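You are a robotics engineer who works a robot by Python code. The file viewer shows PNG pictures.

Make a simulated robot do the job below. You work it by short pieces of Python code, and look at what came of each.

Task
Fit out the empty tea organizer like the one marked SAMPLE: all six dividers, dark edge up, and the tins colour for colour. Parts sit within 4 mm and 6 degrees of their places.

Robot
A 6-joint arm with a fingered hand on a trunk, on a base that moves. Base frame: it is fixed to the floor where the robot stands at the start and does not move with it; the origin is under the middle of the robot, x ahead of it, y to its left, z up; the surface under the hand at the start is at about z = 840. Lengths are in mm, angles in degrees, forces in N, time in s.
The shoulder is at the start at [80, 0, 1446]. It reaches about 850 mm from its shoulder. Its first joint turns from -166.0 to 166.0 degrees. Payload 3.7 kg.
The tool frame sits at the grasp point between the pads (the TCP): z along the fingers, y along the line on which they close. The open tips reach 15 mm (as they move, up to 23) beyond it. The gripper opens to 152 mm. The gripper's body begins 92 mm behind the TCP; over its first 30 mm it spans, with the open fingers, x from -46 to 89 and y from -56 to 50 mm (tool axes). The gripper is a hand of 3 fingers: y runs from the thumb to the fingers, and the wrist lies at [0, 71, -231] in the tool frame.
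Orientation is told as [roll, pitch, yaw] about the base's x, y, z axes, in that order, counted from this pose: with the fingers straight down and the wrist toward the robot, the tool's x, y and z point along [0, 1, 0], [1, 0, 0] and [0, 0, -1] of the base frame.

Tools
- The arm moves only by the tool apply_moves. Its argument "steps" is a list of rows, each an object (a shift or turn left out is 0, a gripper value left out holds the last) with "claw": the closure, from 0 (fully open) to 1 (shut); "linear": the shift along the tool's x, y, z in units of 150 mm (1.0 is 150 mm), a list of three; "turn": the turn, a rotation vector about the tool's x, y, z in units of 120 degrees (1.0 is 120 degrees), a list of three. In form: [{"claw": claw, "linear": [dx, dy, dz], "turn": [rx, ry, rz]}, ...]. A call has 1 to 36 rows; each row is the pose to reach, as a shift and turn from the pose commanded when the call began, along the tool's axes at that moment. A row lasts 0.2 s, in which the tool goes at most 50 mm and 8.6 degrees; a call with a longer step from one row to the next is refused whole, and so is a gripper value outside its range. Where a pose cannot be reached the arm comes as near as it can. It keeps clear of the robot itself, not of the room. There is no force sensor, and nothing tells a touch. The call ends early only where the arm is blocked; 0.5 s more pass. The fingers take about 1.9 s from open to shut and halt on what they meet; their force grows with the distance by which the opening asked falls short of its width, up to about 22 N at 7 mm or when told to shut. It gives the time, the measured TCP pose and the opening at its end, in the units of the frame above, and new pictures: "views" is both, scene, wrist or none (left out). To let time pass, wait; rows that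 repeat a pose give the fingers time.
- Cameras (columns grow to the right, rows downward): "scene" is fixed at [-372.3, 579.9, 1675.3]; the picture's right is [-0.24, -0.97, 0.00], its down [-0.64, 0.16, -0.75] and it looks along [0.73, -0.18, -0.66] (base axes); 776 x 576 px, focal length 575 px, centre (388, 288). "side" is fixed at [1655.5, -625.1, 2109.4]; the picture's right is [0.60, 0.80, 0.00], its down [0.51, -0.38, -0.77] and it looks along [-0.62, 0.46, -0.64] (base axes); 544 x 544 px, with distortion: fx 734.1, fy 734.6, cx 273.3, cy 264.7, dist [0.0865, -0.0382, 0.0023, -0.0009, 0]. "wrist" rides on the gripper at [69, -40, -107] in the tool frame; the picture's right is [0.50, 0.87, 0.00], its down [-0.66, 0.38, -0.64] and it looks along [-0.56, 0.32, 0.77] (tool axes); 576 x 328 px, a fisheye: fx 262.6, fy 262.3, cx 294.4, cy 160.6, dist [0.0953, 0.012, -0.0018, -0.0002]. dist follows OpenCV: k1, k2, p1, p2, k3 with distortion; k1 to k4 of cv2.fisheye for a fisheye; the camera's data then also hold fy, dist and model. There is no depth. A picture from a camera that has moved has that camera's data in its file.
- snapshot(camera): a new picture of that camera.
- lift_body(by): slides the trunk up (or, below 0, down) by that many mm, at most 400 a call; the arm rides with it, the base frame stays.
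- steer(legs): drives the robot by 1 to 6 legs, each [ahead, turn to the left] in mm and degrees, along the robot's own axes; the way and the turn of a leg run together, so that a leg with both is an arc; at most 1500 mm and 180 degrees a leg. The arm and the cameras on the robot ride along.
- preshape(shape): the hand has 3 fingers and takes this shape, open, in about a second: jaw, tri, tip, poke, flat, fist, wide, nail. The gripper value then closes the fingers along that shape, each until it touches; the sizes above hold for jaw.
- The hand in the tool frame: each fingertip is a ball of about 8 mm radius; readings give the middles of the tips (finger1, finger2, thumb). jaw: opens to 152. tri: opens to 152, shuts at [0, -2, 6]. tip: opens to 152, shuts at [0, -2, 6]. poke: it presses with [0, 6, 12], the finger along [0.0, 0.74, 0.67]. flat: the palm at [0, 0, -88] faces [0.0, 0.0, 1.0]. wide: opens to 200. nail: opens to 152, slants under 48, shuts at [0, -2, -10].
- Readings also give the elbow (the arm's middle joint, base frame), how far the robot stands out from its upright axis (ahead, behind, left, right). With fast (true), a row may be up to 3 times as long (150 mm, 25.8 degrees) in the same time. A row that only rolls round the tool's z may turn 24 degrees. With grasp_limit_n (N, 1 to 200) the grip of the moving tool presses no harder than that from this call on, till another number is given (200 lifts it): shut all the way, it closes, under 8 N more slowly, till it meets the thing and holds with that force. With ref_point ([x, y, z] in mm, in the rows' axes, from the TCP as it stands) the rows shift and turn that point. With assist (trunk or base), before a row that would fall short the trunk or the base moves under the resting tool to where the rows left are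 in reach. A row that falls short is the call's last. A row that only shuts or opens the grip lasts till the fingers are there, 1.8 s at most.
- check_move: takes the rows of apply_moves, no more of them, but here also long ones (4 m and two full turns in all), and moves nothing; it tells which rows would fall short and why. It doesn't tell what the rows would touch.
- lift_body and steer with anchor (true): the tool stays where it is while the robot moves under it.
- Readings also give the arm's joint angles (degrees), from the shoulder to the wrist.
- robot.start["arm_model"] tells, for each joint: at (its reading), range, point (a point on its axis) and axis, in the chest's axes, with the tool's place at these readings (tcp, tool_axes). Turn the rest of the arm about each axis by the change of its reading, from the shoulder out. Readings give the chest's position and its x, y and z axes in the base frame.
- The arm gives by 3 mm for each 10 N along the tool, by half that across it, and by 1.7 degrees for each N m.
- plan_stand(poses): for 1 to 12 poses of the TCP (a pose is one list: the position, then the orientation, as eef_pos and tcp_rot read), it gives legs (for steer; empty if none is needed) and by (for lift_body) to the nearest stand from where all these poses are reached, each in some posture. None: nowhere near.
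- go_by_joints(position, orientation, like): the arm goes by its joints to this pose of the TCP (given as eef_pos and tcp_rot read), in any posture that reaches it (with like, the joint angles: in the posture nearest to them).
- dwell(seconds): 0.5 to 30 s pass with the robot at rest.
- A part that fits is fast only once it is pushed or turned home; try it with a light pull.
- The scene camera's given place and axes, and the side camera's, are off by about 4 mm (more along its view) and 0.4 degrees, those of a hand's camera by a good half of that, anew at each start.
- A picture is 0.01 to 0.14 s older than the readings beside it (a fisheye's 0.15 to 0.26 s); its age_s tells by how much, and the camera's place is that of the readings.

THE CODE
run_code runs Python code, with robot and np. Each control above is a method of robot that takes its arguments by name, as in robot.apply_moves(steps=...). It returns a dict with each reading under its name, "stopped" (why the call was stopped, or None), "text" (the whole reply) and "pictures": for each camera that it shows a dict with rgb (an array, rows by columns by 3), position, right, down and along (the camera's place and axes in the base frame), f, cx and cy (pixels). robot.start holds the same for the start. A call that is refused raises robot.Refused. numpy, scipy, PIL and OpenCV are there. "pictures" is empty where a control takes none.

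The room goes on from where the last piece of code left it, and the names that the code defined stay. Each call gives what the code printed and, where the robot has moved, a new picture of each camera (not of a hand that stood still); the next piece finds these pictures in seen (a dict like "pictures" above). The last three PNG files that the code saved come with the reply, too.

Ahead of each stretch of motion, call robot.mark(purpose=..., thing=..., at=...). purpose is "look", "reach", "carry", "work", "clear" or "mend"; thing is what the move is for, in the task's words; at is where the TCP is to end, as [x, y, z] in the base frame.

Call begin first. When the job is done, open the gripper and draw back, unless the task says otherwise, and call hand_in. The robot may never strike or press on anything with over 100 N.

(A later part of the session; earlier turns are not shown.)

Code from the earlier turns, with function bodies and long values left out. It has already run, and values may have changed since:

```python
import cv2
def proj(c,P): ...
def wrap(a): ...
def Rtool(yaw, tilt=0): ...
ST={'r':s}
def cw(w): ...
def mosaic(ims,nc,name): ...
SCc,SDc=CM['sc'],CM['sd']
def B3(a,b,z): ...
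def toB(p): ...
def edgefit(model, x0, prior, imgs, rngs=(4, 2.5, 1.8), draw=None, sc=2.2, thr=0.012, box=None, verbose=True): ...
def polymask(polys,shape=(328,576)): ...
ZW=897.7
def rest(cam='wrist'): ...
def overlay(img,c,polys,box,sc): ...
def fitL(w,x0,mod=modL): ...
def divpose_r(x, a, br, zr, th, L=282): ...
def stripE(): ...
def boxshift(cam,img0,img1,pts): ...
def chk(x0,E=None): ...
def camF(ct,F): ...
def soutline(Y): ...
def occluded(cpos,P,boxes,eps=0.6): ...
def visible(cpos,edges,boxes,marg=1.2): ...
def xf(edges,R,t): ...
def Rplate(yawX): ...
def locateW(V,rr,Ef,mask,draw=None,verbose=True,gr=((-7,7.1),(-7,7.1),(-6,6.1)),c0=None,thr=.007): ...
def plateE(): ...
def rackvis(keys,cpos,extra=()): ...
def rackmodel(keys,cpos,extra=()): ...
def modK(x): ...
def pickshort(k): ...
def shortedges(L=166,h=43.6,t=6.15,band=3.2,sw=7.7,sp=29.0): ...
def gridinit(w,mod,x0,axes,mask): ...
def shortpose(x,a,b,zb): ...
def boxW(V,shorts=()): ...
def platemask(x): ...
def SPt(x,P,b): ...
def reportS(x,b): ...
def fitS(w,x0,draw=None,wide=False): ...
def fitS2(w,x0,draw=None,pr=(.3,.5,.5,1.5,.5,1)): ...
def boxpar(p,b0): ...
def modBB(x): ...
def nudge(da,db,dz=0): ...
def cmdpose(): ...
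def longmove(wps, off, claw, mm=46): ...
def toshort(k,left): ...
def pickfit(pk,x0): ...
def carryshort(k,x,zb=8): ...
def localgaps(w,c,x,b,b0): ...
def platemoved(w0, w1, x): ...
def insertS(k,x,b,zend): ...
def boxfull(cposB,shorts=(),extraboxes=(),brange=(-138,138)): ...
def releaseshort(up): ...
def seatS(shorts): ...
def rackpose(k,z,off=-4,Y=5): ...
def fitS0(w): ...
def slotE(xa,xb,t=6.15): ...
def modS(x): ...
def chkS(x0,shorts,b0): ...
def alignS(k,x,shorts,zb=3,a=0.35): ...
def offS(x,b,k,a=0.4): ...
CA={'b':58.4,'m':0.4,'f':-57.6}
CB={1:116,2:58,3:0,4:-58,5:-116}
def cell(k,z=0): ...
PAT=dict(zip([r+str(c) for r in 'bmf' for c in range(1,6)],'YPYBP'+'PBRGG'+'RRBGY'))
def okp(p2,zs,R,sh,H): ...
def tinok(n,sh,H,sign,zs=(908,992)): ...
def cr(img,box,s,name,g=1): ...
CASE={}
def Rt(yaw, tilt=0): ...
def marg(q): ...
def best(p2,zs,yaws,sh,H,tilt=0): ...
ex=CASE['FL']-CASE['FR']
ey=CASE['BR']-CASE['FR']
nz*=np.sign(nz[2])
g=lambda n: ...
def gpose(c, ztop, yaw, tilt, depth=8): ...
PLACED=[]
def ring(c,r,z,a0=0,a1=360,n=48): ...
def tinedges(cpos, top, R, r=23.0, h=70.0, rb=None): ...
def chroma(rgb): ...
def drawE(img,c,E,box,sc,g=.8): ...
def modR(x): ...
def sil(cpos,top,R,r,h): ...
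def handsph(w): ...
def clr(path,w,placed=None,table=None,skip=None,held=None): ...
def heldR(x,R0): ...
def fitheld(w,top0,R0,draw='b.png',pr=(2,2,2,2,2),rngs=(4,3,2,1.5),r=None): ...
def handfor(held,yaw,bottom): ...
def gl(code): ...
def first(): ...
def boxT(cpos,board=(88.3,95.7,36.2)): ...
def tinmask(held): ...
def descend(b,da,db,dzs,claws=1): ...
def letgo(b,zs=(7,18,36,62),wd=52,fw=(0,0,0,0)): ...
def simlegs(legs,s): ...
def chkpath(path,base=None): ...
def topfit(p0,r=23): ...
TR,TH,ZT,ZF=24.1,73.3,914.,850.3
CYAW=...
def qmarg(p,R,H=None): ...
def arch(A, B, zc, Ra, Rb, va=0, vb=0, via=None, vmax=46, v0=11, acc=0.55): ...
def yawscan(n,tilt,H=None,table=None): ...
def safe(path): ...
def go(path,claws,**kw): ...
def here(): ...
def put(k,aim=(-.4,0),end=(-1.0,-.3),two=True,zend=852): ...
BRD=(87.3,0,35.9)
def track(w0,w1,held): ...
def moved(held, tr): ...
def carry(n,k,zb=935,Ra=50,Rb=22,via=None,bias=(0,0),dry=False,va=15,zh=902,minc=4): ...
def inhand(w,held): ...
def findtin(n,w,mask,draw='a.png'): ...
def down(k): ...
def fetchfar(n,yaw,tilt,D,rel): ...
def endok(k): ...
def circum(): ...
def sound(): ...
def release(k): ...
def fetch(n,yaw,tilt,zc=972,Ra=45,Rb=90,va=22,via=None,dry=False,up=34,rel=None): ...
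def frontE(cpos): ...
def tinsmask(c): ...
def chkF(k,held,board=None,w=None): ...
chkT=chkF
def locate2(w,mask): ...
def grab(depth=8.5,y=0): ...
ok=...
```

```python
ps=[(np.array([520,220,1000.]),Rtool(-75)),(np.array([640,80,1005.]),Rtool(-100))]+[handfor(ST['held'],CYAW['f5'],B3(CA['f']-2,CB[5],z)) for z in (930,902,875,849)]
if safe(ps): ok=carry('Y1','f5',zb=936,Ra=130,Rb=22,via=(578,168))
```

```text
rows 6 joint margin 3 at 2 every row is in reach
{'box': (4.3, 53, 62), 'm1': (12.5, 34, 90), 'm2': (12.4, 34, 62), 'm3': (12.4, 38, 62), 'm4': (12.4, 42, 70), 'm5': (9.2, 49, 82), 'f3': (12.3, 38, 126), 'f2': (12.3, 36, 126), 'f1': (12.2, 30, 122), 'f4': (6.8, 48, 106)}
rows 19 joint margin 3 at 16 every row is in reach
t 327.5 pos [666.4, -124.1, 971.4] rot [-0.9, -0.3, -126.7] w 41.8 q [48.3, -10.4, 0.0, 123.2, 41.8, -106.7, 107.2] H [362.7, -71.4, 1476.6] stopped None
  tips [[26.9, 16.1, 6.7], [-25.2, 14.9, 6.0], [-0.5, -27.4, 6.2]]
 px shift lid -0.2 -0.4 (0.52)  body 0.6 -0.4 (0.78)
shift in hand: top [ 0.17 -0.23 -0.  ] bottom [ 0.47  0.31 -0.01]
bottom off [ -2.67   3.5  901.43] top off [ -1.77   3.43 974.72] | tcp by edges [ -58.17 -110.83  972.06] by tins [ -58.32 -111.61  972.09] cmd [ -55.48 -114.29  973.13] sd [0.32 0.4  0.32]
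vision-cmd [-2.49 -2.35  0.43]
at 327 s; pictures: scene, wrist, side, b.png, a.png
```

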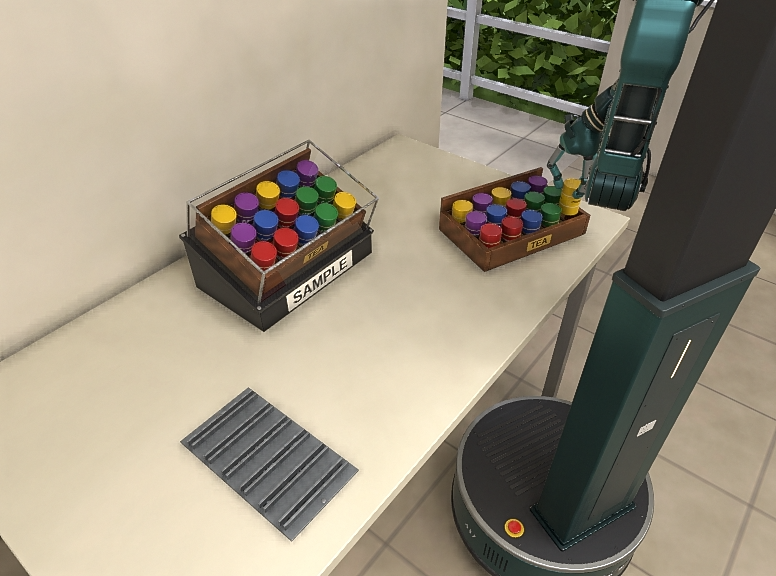

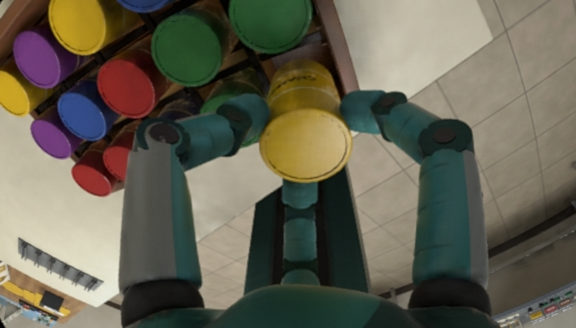

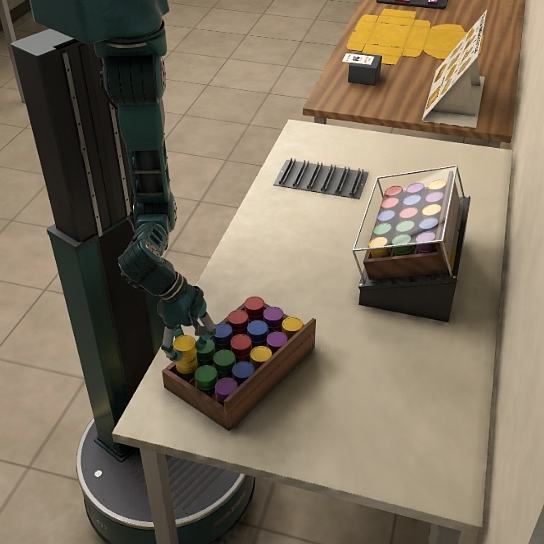

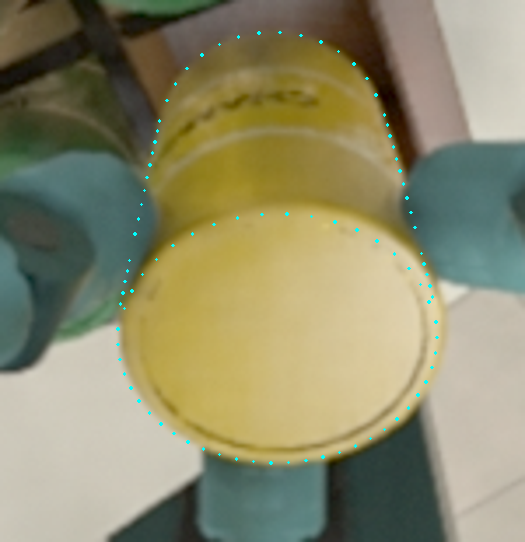

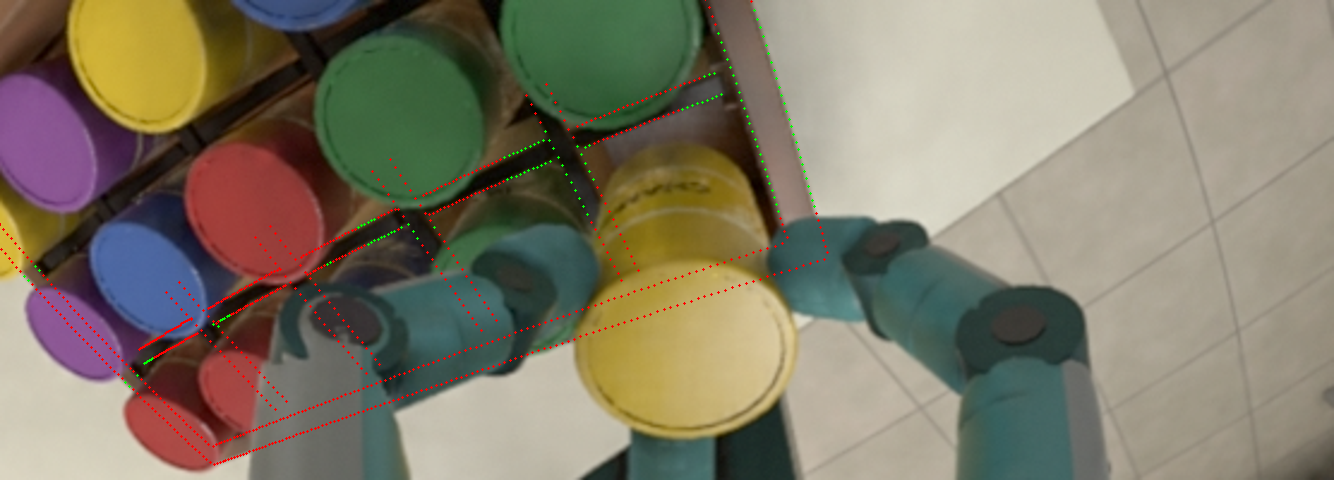

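```python
h=fitheld(ST['w'],*ST['held'],rngs=(2.5,1.5),pr=(1,1,.3,.5,.5)); print('bottom change',(h[0]-TH*h[1][:,2])-(ST['held'][0]-TH*ST['held'][1][:,2]))
ST['est']=ST['chk'][0]; nudge(2.2,-2.8,-1); ST['chk']=chkT('f5',ST['held'])
```

```text
n 60 mad 0.19 per edge [-0.1, 0.5, 0.1, -0.7, 0.2, -0.1]
held top [ 1.23  3.06 -3.14] turn [0.03 1.01] sd [0.27 0.19 0.22 0.26 0.14] lean in hand 0.8 axis at tips [1.3  2.96 6.  ]
bottom change [-0.02 -0.07 -0.47]
t 328.2 pos [669.9, -126.1, 971.4] rot [-0.9, -0.3, -126.7] w 41.8 q [48.1, -9.6, 0.0, 122.2, 41.7, -106.4, 107.1] H [363.0, -71.9, 1476.6] stopped None
  tips [[26.9, 16.1, 6.7], [-25.2, 14.9, 6.0], [-0.5, -27.4, 6.2]]
bottom off [  0.51   0.59 898.46] top off [  1.37   0.71 971.76] | tcp by edges [ -55.03 -113.55  969.09] by tins [ -55.26 -114.22  969.15] cmd [ -53.42 -116.91  972.13] sd [0.33 0.41 0.34]
at 328 s; pictures: scene, wrist, side, b.png, a.png
```

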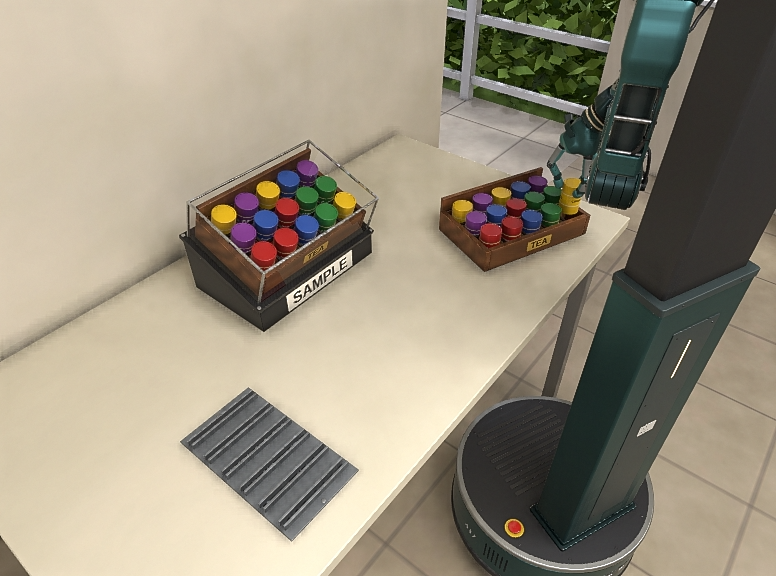

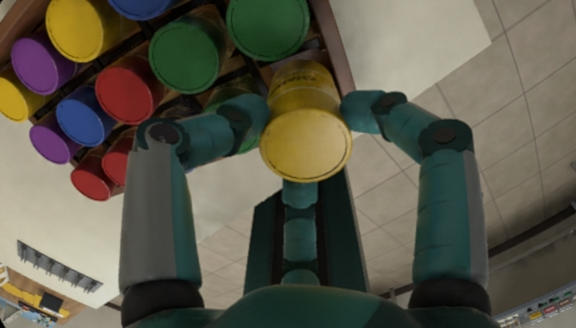

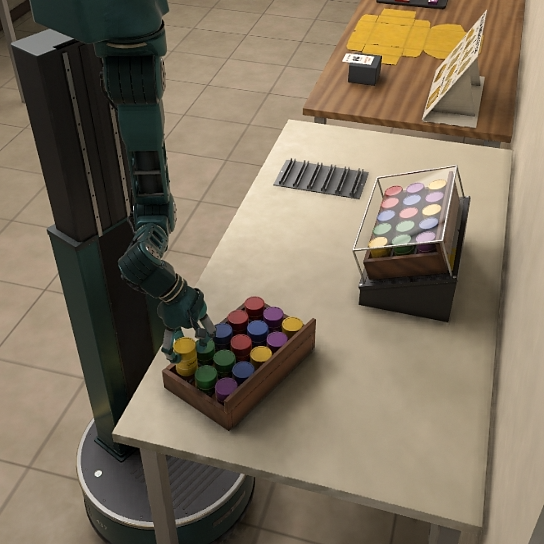

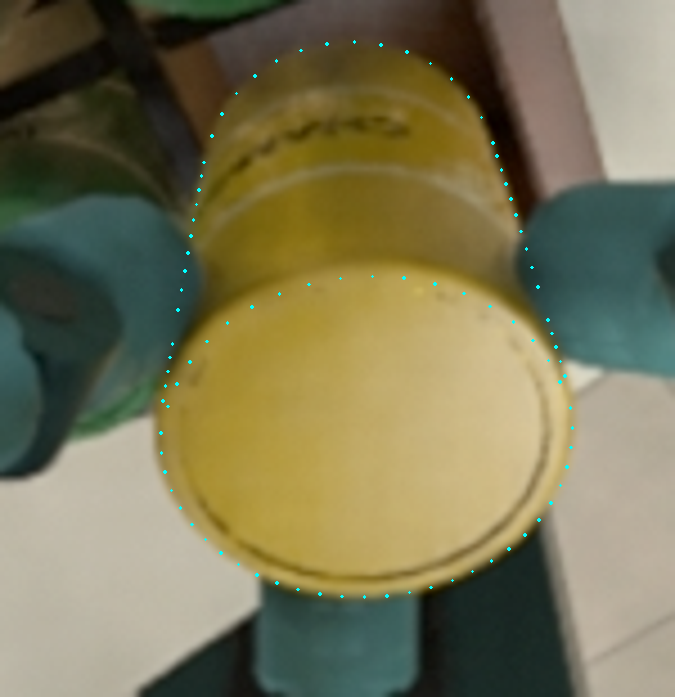

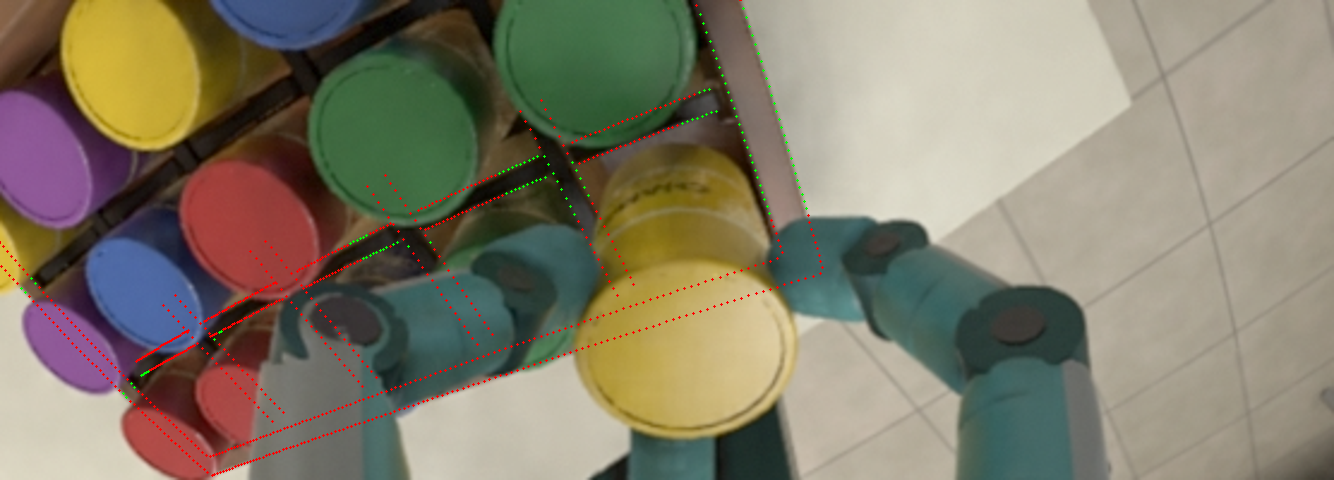

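```python
ok=put('f5',aim=(0,.2),end=(-.5,0),two=True,zend=853); print(ok)
```

```text
t 329.5 pos [670.7, -129.1, 953.4] rot [-0.9, -0.4, -126.8] w 41.9 q [48.7, -10.0, 0.0, 118.7, 41.2, -103.9, 104.1] H [362.6, -71.5, 1476.6] stopped None
  tips [[26.9, 16.1, 6.7], [-25.2, 14.9, 6.0], [-0.5, -27.4, 6.2]]
bottom off [  0.3   -1.42 881.5 ] top off [  1.21  -1.5  954.8 ] | tcp by edges [ -55.19 -115.76  952.13] by tins [ -55.33 -116.32  952.98] cmd [ -53.67 -117.88  955.47] sd [0.3  0.39 0.32]
 px shift lid -0.2 -0.0 (0.91)  body -0.2 0.2 (0.65)
t 330.6 pos [668.8, -126.4, 926.3] rot [-0.6, -0.3, -127.2] w 42.1 q [48.4, -10.9, 0.0, 113.4, 40.3, -98.5, 100.3] H [361.2, -70.5, 1476.2] stopped None
  tips [[26.9, 16.1, 6.7], [-25.2, 14.9, 6.0], [-0.5, -27.4, 6.2]]
bottom off [  0.19  -0.88 853.8 ] top off [  0.87  -0.81 927.1 ] | tcp by edges [ -55.52 -115.07  924.43] by tins [ -56.52 -116.03  925.86] cmd [ -54.38 -116.65  927.13] sd [0.26 0.36 0.3 ]
 px shift lid -0.0 0.6 (0.66)  body -5.6 -0.0 (0.16)
True
at 331 s; pictures: scene, wrist, side, a.png
```

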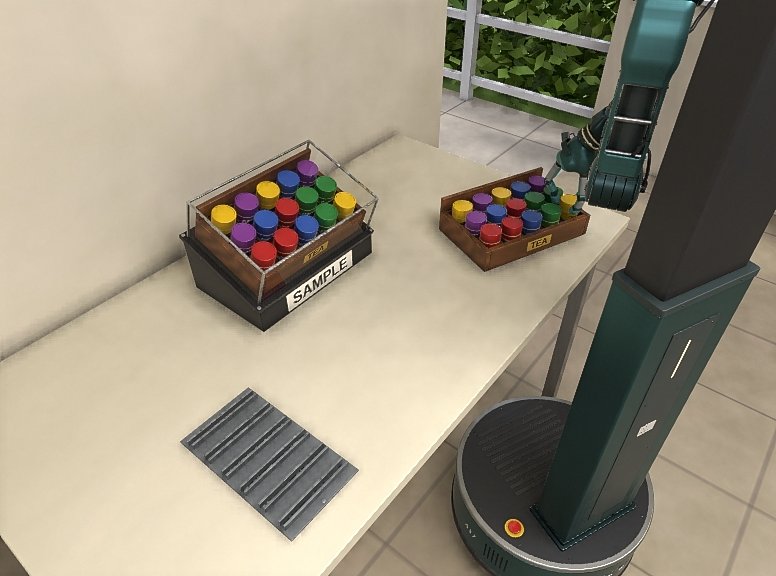

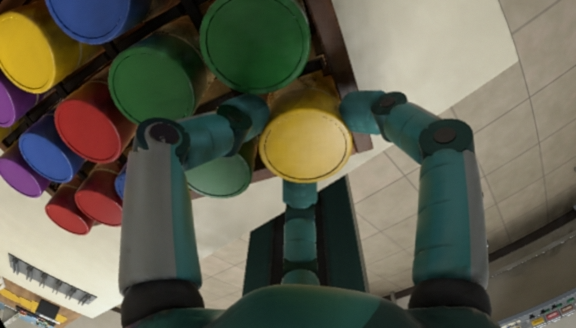

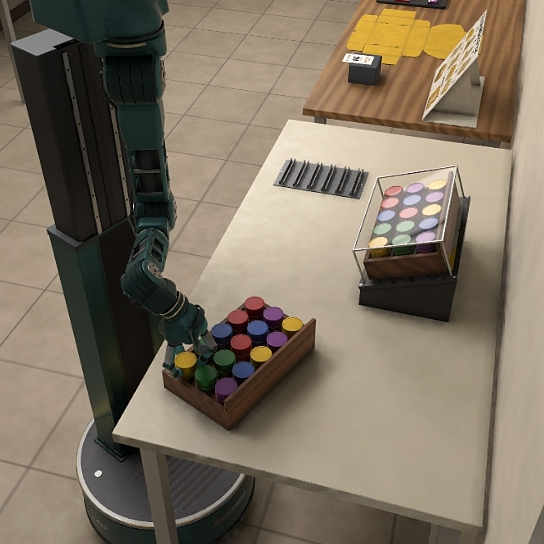

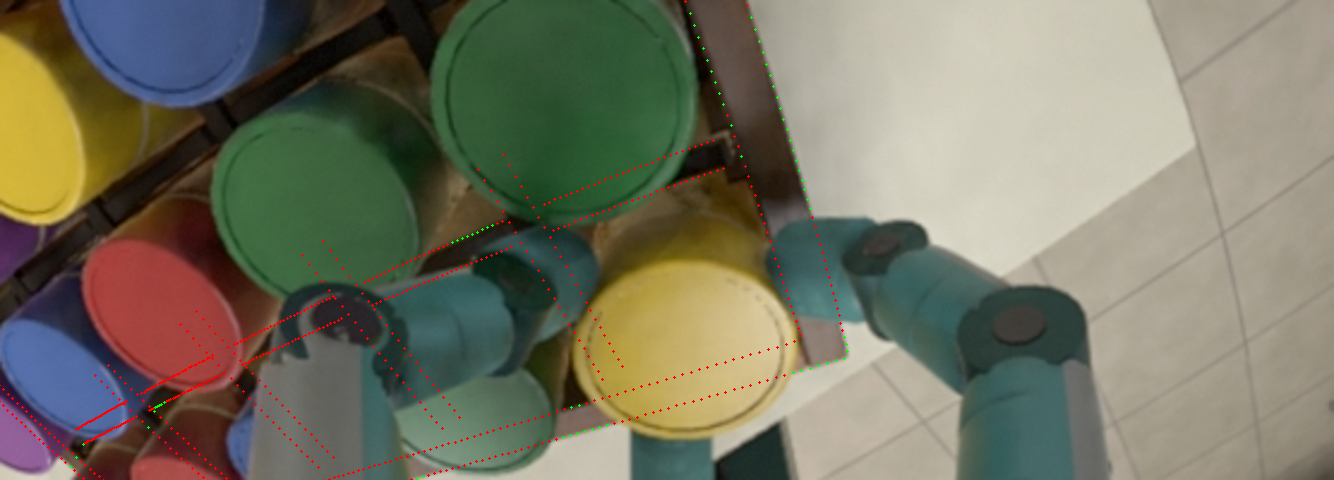

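```python
def finish():
    A=here(); B=(B3(35,-45,1065),Rt(-125,12))
    path,dense=arch(A,B,1065,200,.5,28,0,None,v0=9,acc=.7); print(clr([p for p in dense if p[0][2]-A[0][2]>26],70,placed=PLACED+['f5']))
    if not safe(path): return
    release('f5'); robot.mark(purpose='clear',thing='tea organizer',at=B[0].tolist())
    go(path,[cw(ST['wr']) if np.linalg.norm(p[0]-A[0])<45 else 0 for p in path]); return True
print(finish()); w=rest(); cr(w['rgb'],(60,0,520,250),2.8,'a.png',.7);
```

```text
{'m4': (18.4, 0, 36), 'm5': (16.2, 0, 36), 'f5': (19.8, 0, 18)}
rows 7 joint margin 5 at 3 every row is in reach
t 331.7 pos [671.9, -128.2, 925.3] rot [-0.5, -0.1, -127.2] w 54.7 q [48.5, -11.0, 0.0, 113.5, 40.3, -98.4, 100.2] H [362.2, -71.2, 1476.6] stopped None
  tips [[31.9, 17.8, 6.3], [-31.1, 17.7, 5.7], [0.0, -34.8, 5.7]]
t 333.6 pos [739.4, -33.3, 1062.2] rot [10.5, 5.6, -124.5] w 151.5 q [23.0, -6.2, 0.0, 138.1, 36.4, -98.0, 128.3] H [362.4, -71.2, 1476.6] stopped None
  tips [[73.1, 41.3, 6.2], [-72.8, 42.3, 5.7], [0.9, -85.2, 7.4]]
True
at 334 s; pictures: scene, wrist, side, a.png
```

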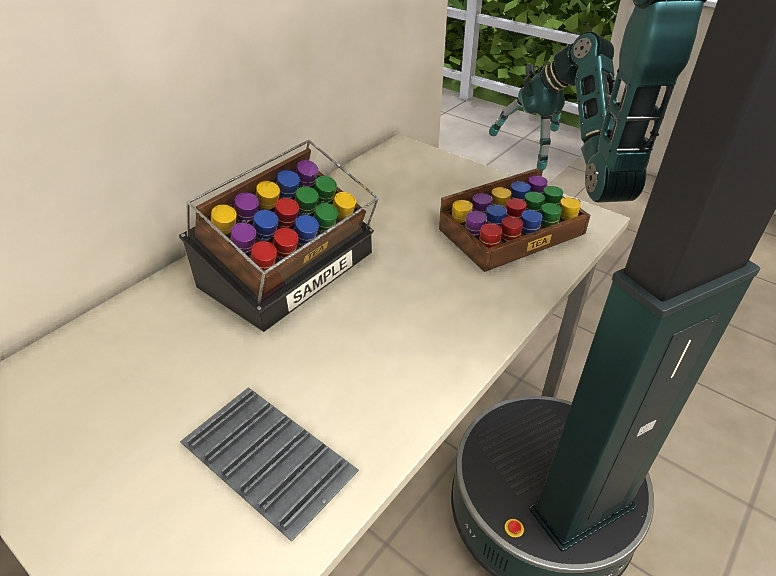

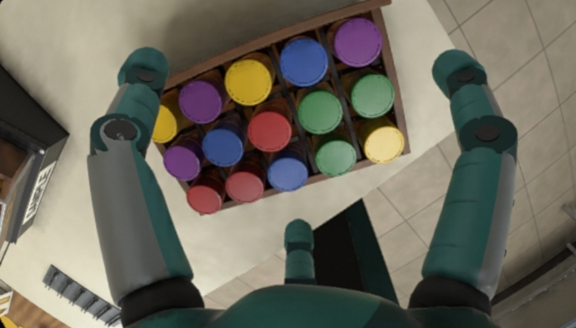

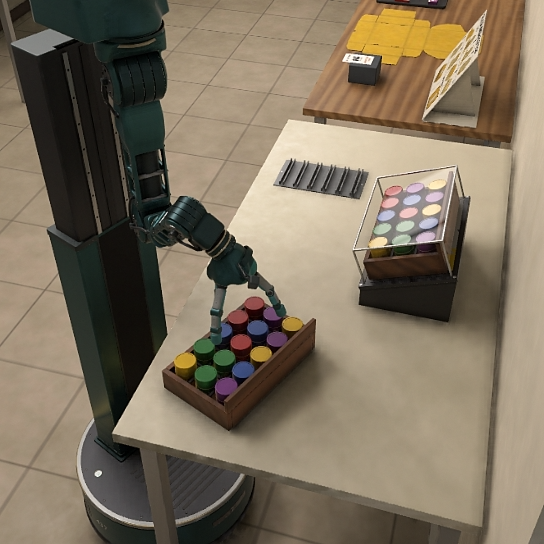

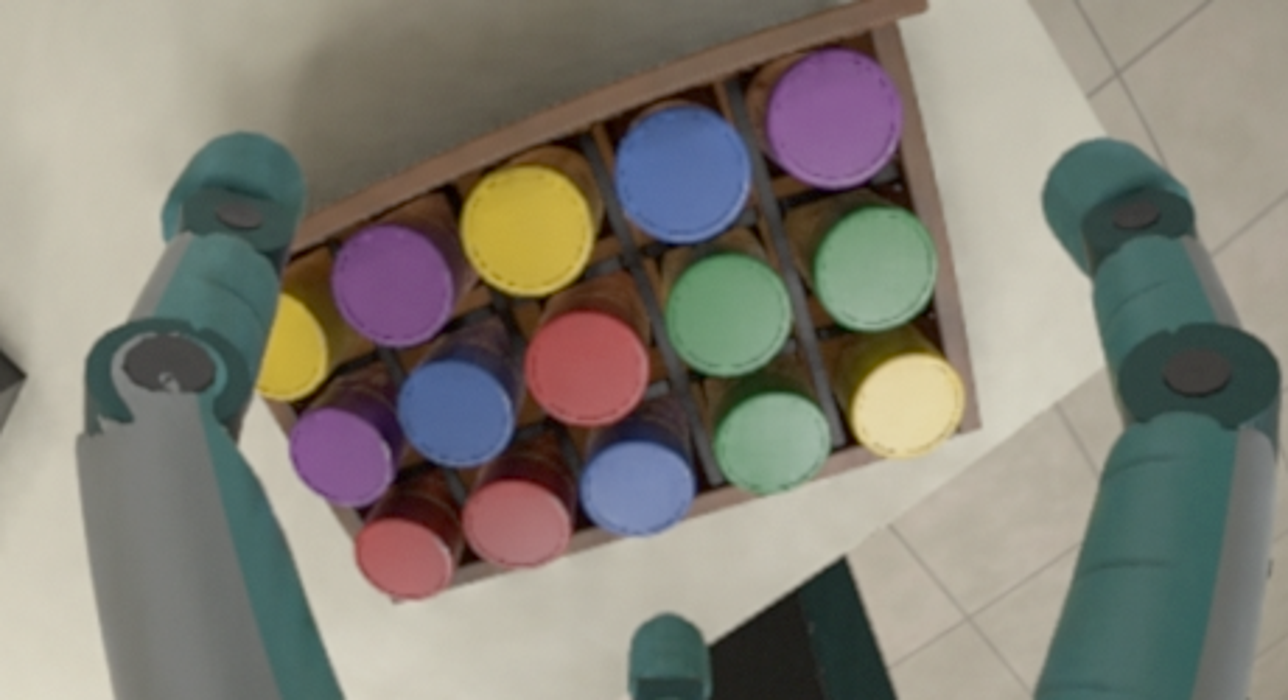

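```python
sc=rest('scene'); sd=rest('side'); w=rest()
WIDE=polymask([[(85,328),(85,120),(115,60),(140,43),(172,55),(170,95),(150,150),(200,285),(280,283),(282,216),(316,216),(318,283),(405,290),(455,130),(428,70),(440,45),(480,55),(520,130),(505,328)]])
c,b=locateW(w,ST['r'],boxT(w['position'],BRD),WIDE,draw='a.png',verbose=False,thr=.006)
chw=chroma(w['rgb'])
for k in PAT:
    x,s=edgefit(lambda x:[(c,[tinedges(c['position'],x,np.eye(3),23.7,TH)[0],tinedges(c['position'],x,np.eye(3),23.7,TH)[1]])],cell(k,924),[2,2,2],[(w['rgb'],WIDE)],rngs=(2.5,1.5,1.2),thr=.005,verbose=False)
    y=toB(topfit(cell(k,924))[0]); cc=[CA[k[0]],CB[int(k[1])],0]
    print(k,PAT[k],'hand cam',np.round(toB(x)-cc,1),'fixed cams',np.round(y-cc,1))
def hue(img,cam,P):
    u=proj(cam,P)[0].round().astype(int); v=np.median(img[u[1]-2:u[1]+3,u[0]-2:u[0]+3].reshape(-1,3),0); h=cv2.cvtColor(np.uint8([[v]]),cv2.COLOR_RGB2HSV)[0,0,0]*2.
    return min({'R':358,'Y':46,'G':130,'B':220,'P':290}.items(),key=lambda t:abs(wrap(h-t[1])))[0]
mid=(CASE['FL']+CASE['FR']+CASE['BL']+CASE['BR'])/4-nz*22; eb=ex/np.linalg.norm(ex); ea=ey/np.linalg.norm(ey)
for r_ in 'bmf':
    print(r_,'box',''.join(hue(sc['rgb'],SCc,cell(r_+str(i),924)) for i in range(1,6)),'sample',''.join(hue(sc['rgb'],SCc,mid+ea*CA[r_]+eb*CB[i]) for i in range(1,6)))
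pl=[([B3(a,b_+s_*3.07,ZW-4.1) for a,s_ in ((-83,1),(83,1),(83,-1),(-83,-1),(-83,1))],(0,255,0)) for b_ in (87,29,-29,-87)]+[([B3(a+s_*3.07,b_,ZW-4.1) for b_,s_ in ((-141,1),(141,1),(141,-1),(-141,-1),(-141,1))],(0,255,255)) for a in (-28.5,29.3)]
overlay(w['rgb'],c,pl,(140,0,420,220),4.2).save('b.png')
mosaic([cr(sc['rgb'],(180,135,390,315),3,'c.png'),cr(sc['rgb'],(425,150,605,290),3.7,'c.png')],2,'c.png')
```

```text
cam dev [ 5.42 -2.79 -0.29  0.46  0.02  0.22] sd [0.47 0.51 0.17 0.09 0.08 0.05]
b1 Y hand cam [ -2.5  -1.1 924.6] fixed cams [ -1.    2.2 924.1]
b2 P hand cam [  1.   -3.4 929. ] fixed cams [  0.6   1.2 924.3]
b3 Y hand cam [  1.1  -1.1 929.2] fixed cams [  1.    2.7 924.1]
b4 B hand cam [ -0.1  -0.9 926. ] fixed cams [  0.1   1.7 924.5]
b5 P hand cam [  1.7   1.2 926.2] fixed cams [  1.1   3.  923.8]
m1 P hand cam [  1.6  -2.8 927.2] fixed cams [  1.2   1.  924. ]
m2 B hand cam [  3.   -2.7 929.5] fixed cams [  1.8   2.  924.9]
m3 R hand cam [  2.1  -0.8 928.1] fixed cams [  0.6   2.6 924.6]
m4 G hand cam [  3.2  -0.1 925.4] fixed cams [  2.6   2.1 924.1]
m5 G hand cam [  2.5   0.2 924.9] fixed cams [  2.2   2.5 923.6]
f1 R hand cam [  2.1  -0.7 925.1] fixed cams [  2.4   2.3 924.4]
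f2 R hand cam [  2.9  -1.9 926.1] fixed cams [  2.1   1.3 924.3]
f3 B hand cam [  2.3   0.3 926.3] fixed cams [  2.2   3.6 924.2]
f4 G hand cam [  2.9  -1.1 924.3] fixed cams [  2.1   0.1 923.2]
f5 Y hand cam [  1.7   0.2 926.3] fixed cams [ -0.3   2.4 922.9]
b box YPYBP sample YPYBP
m box PBRGG sample PBRGG
f box RRBGY sample RRBGY
at 334 s; pictures: a.png, b.png, c.png
```

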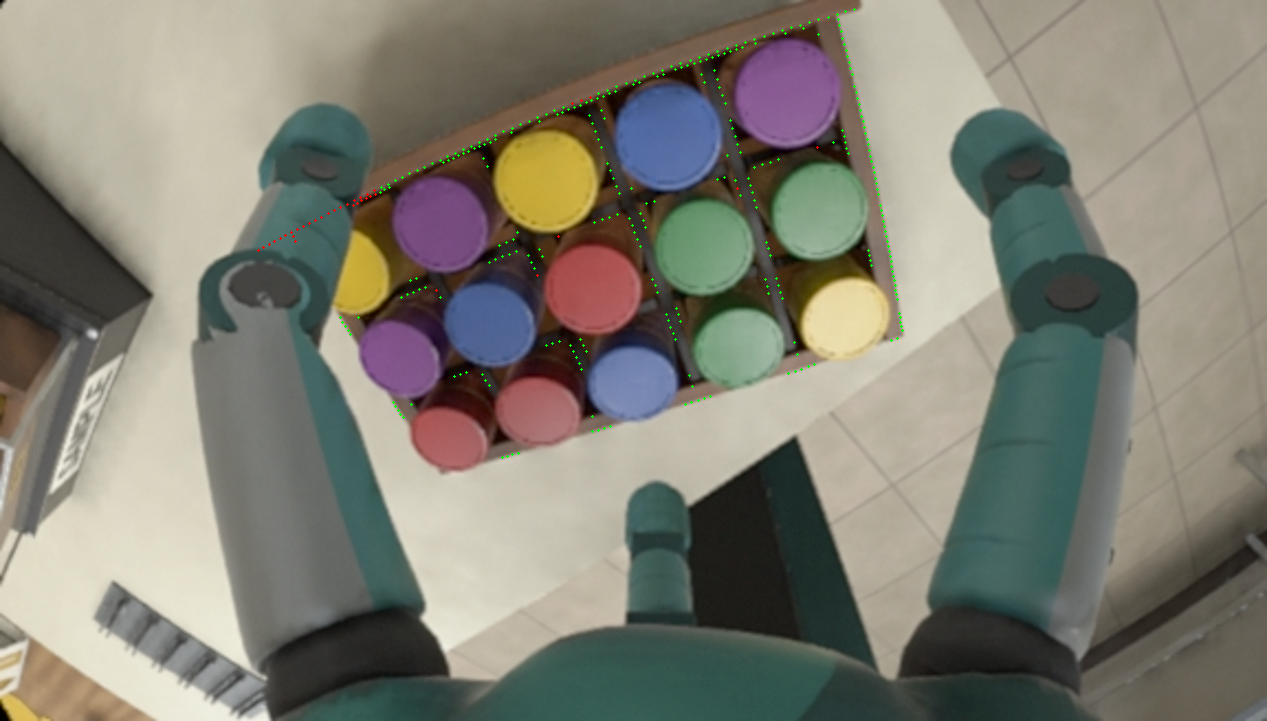

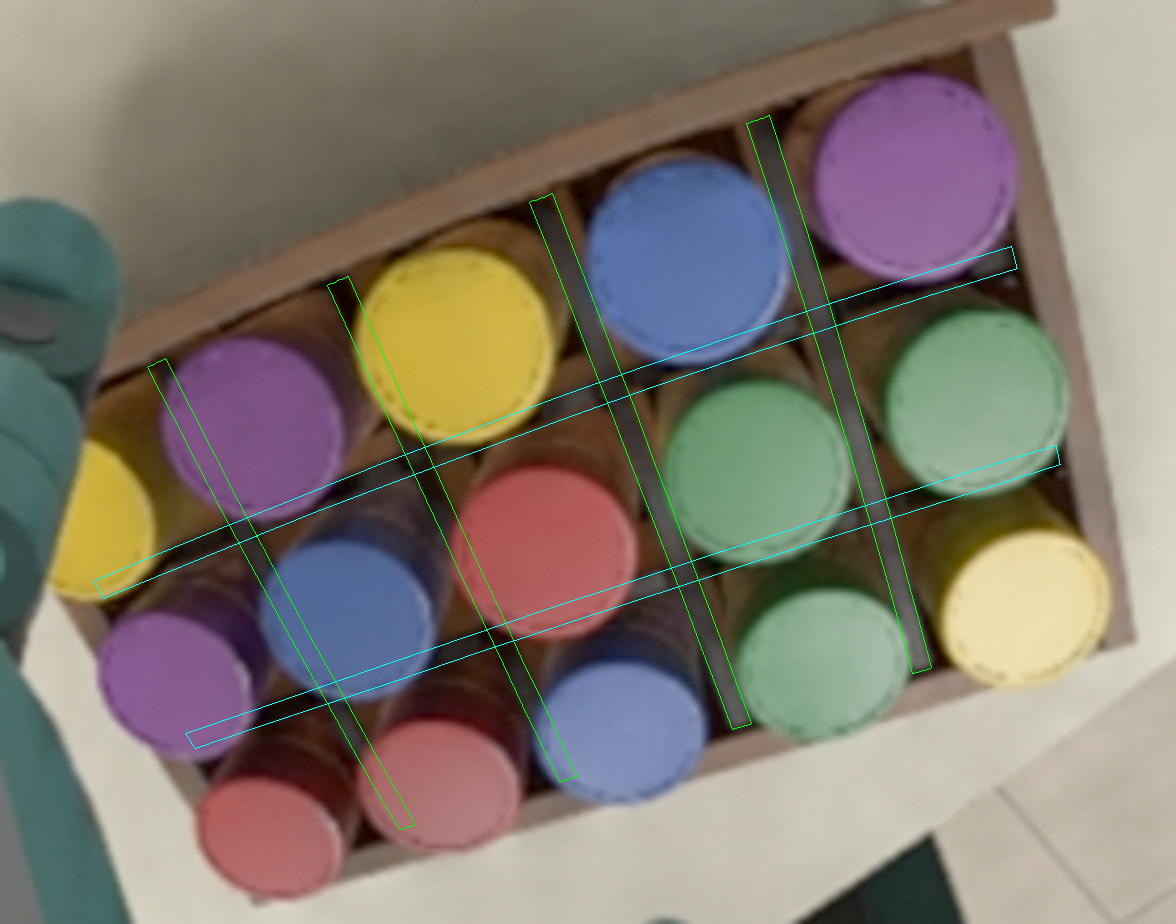

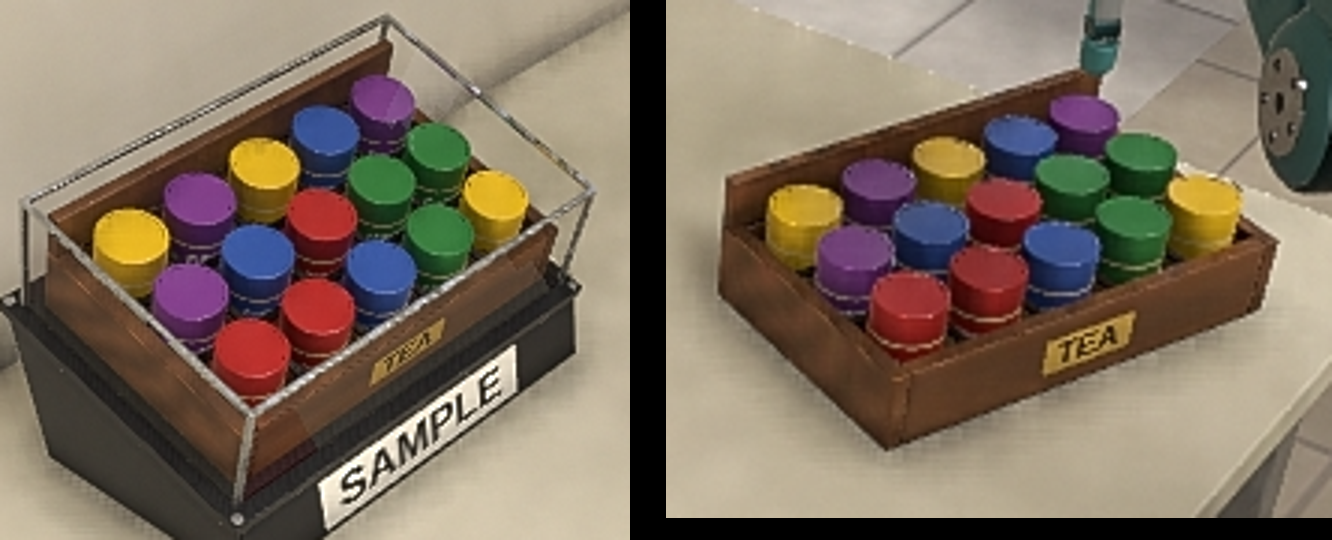

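Request:
hand_in()

```text
Handed in.
```

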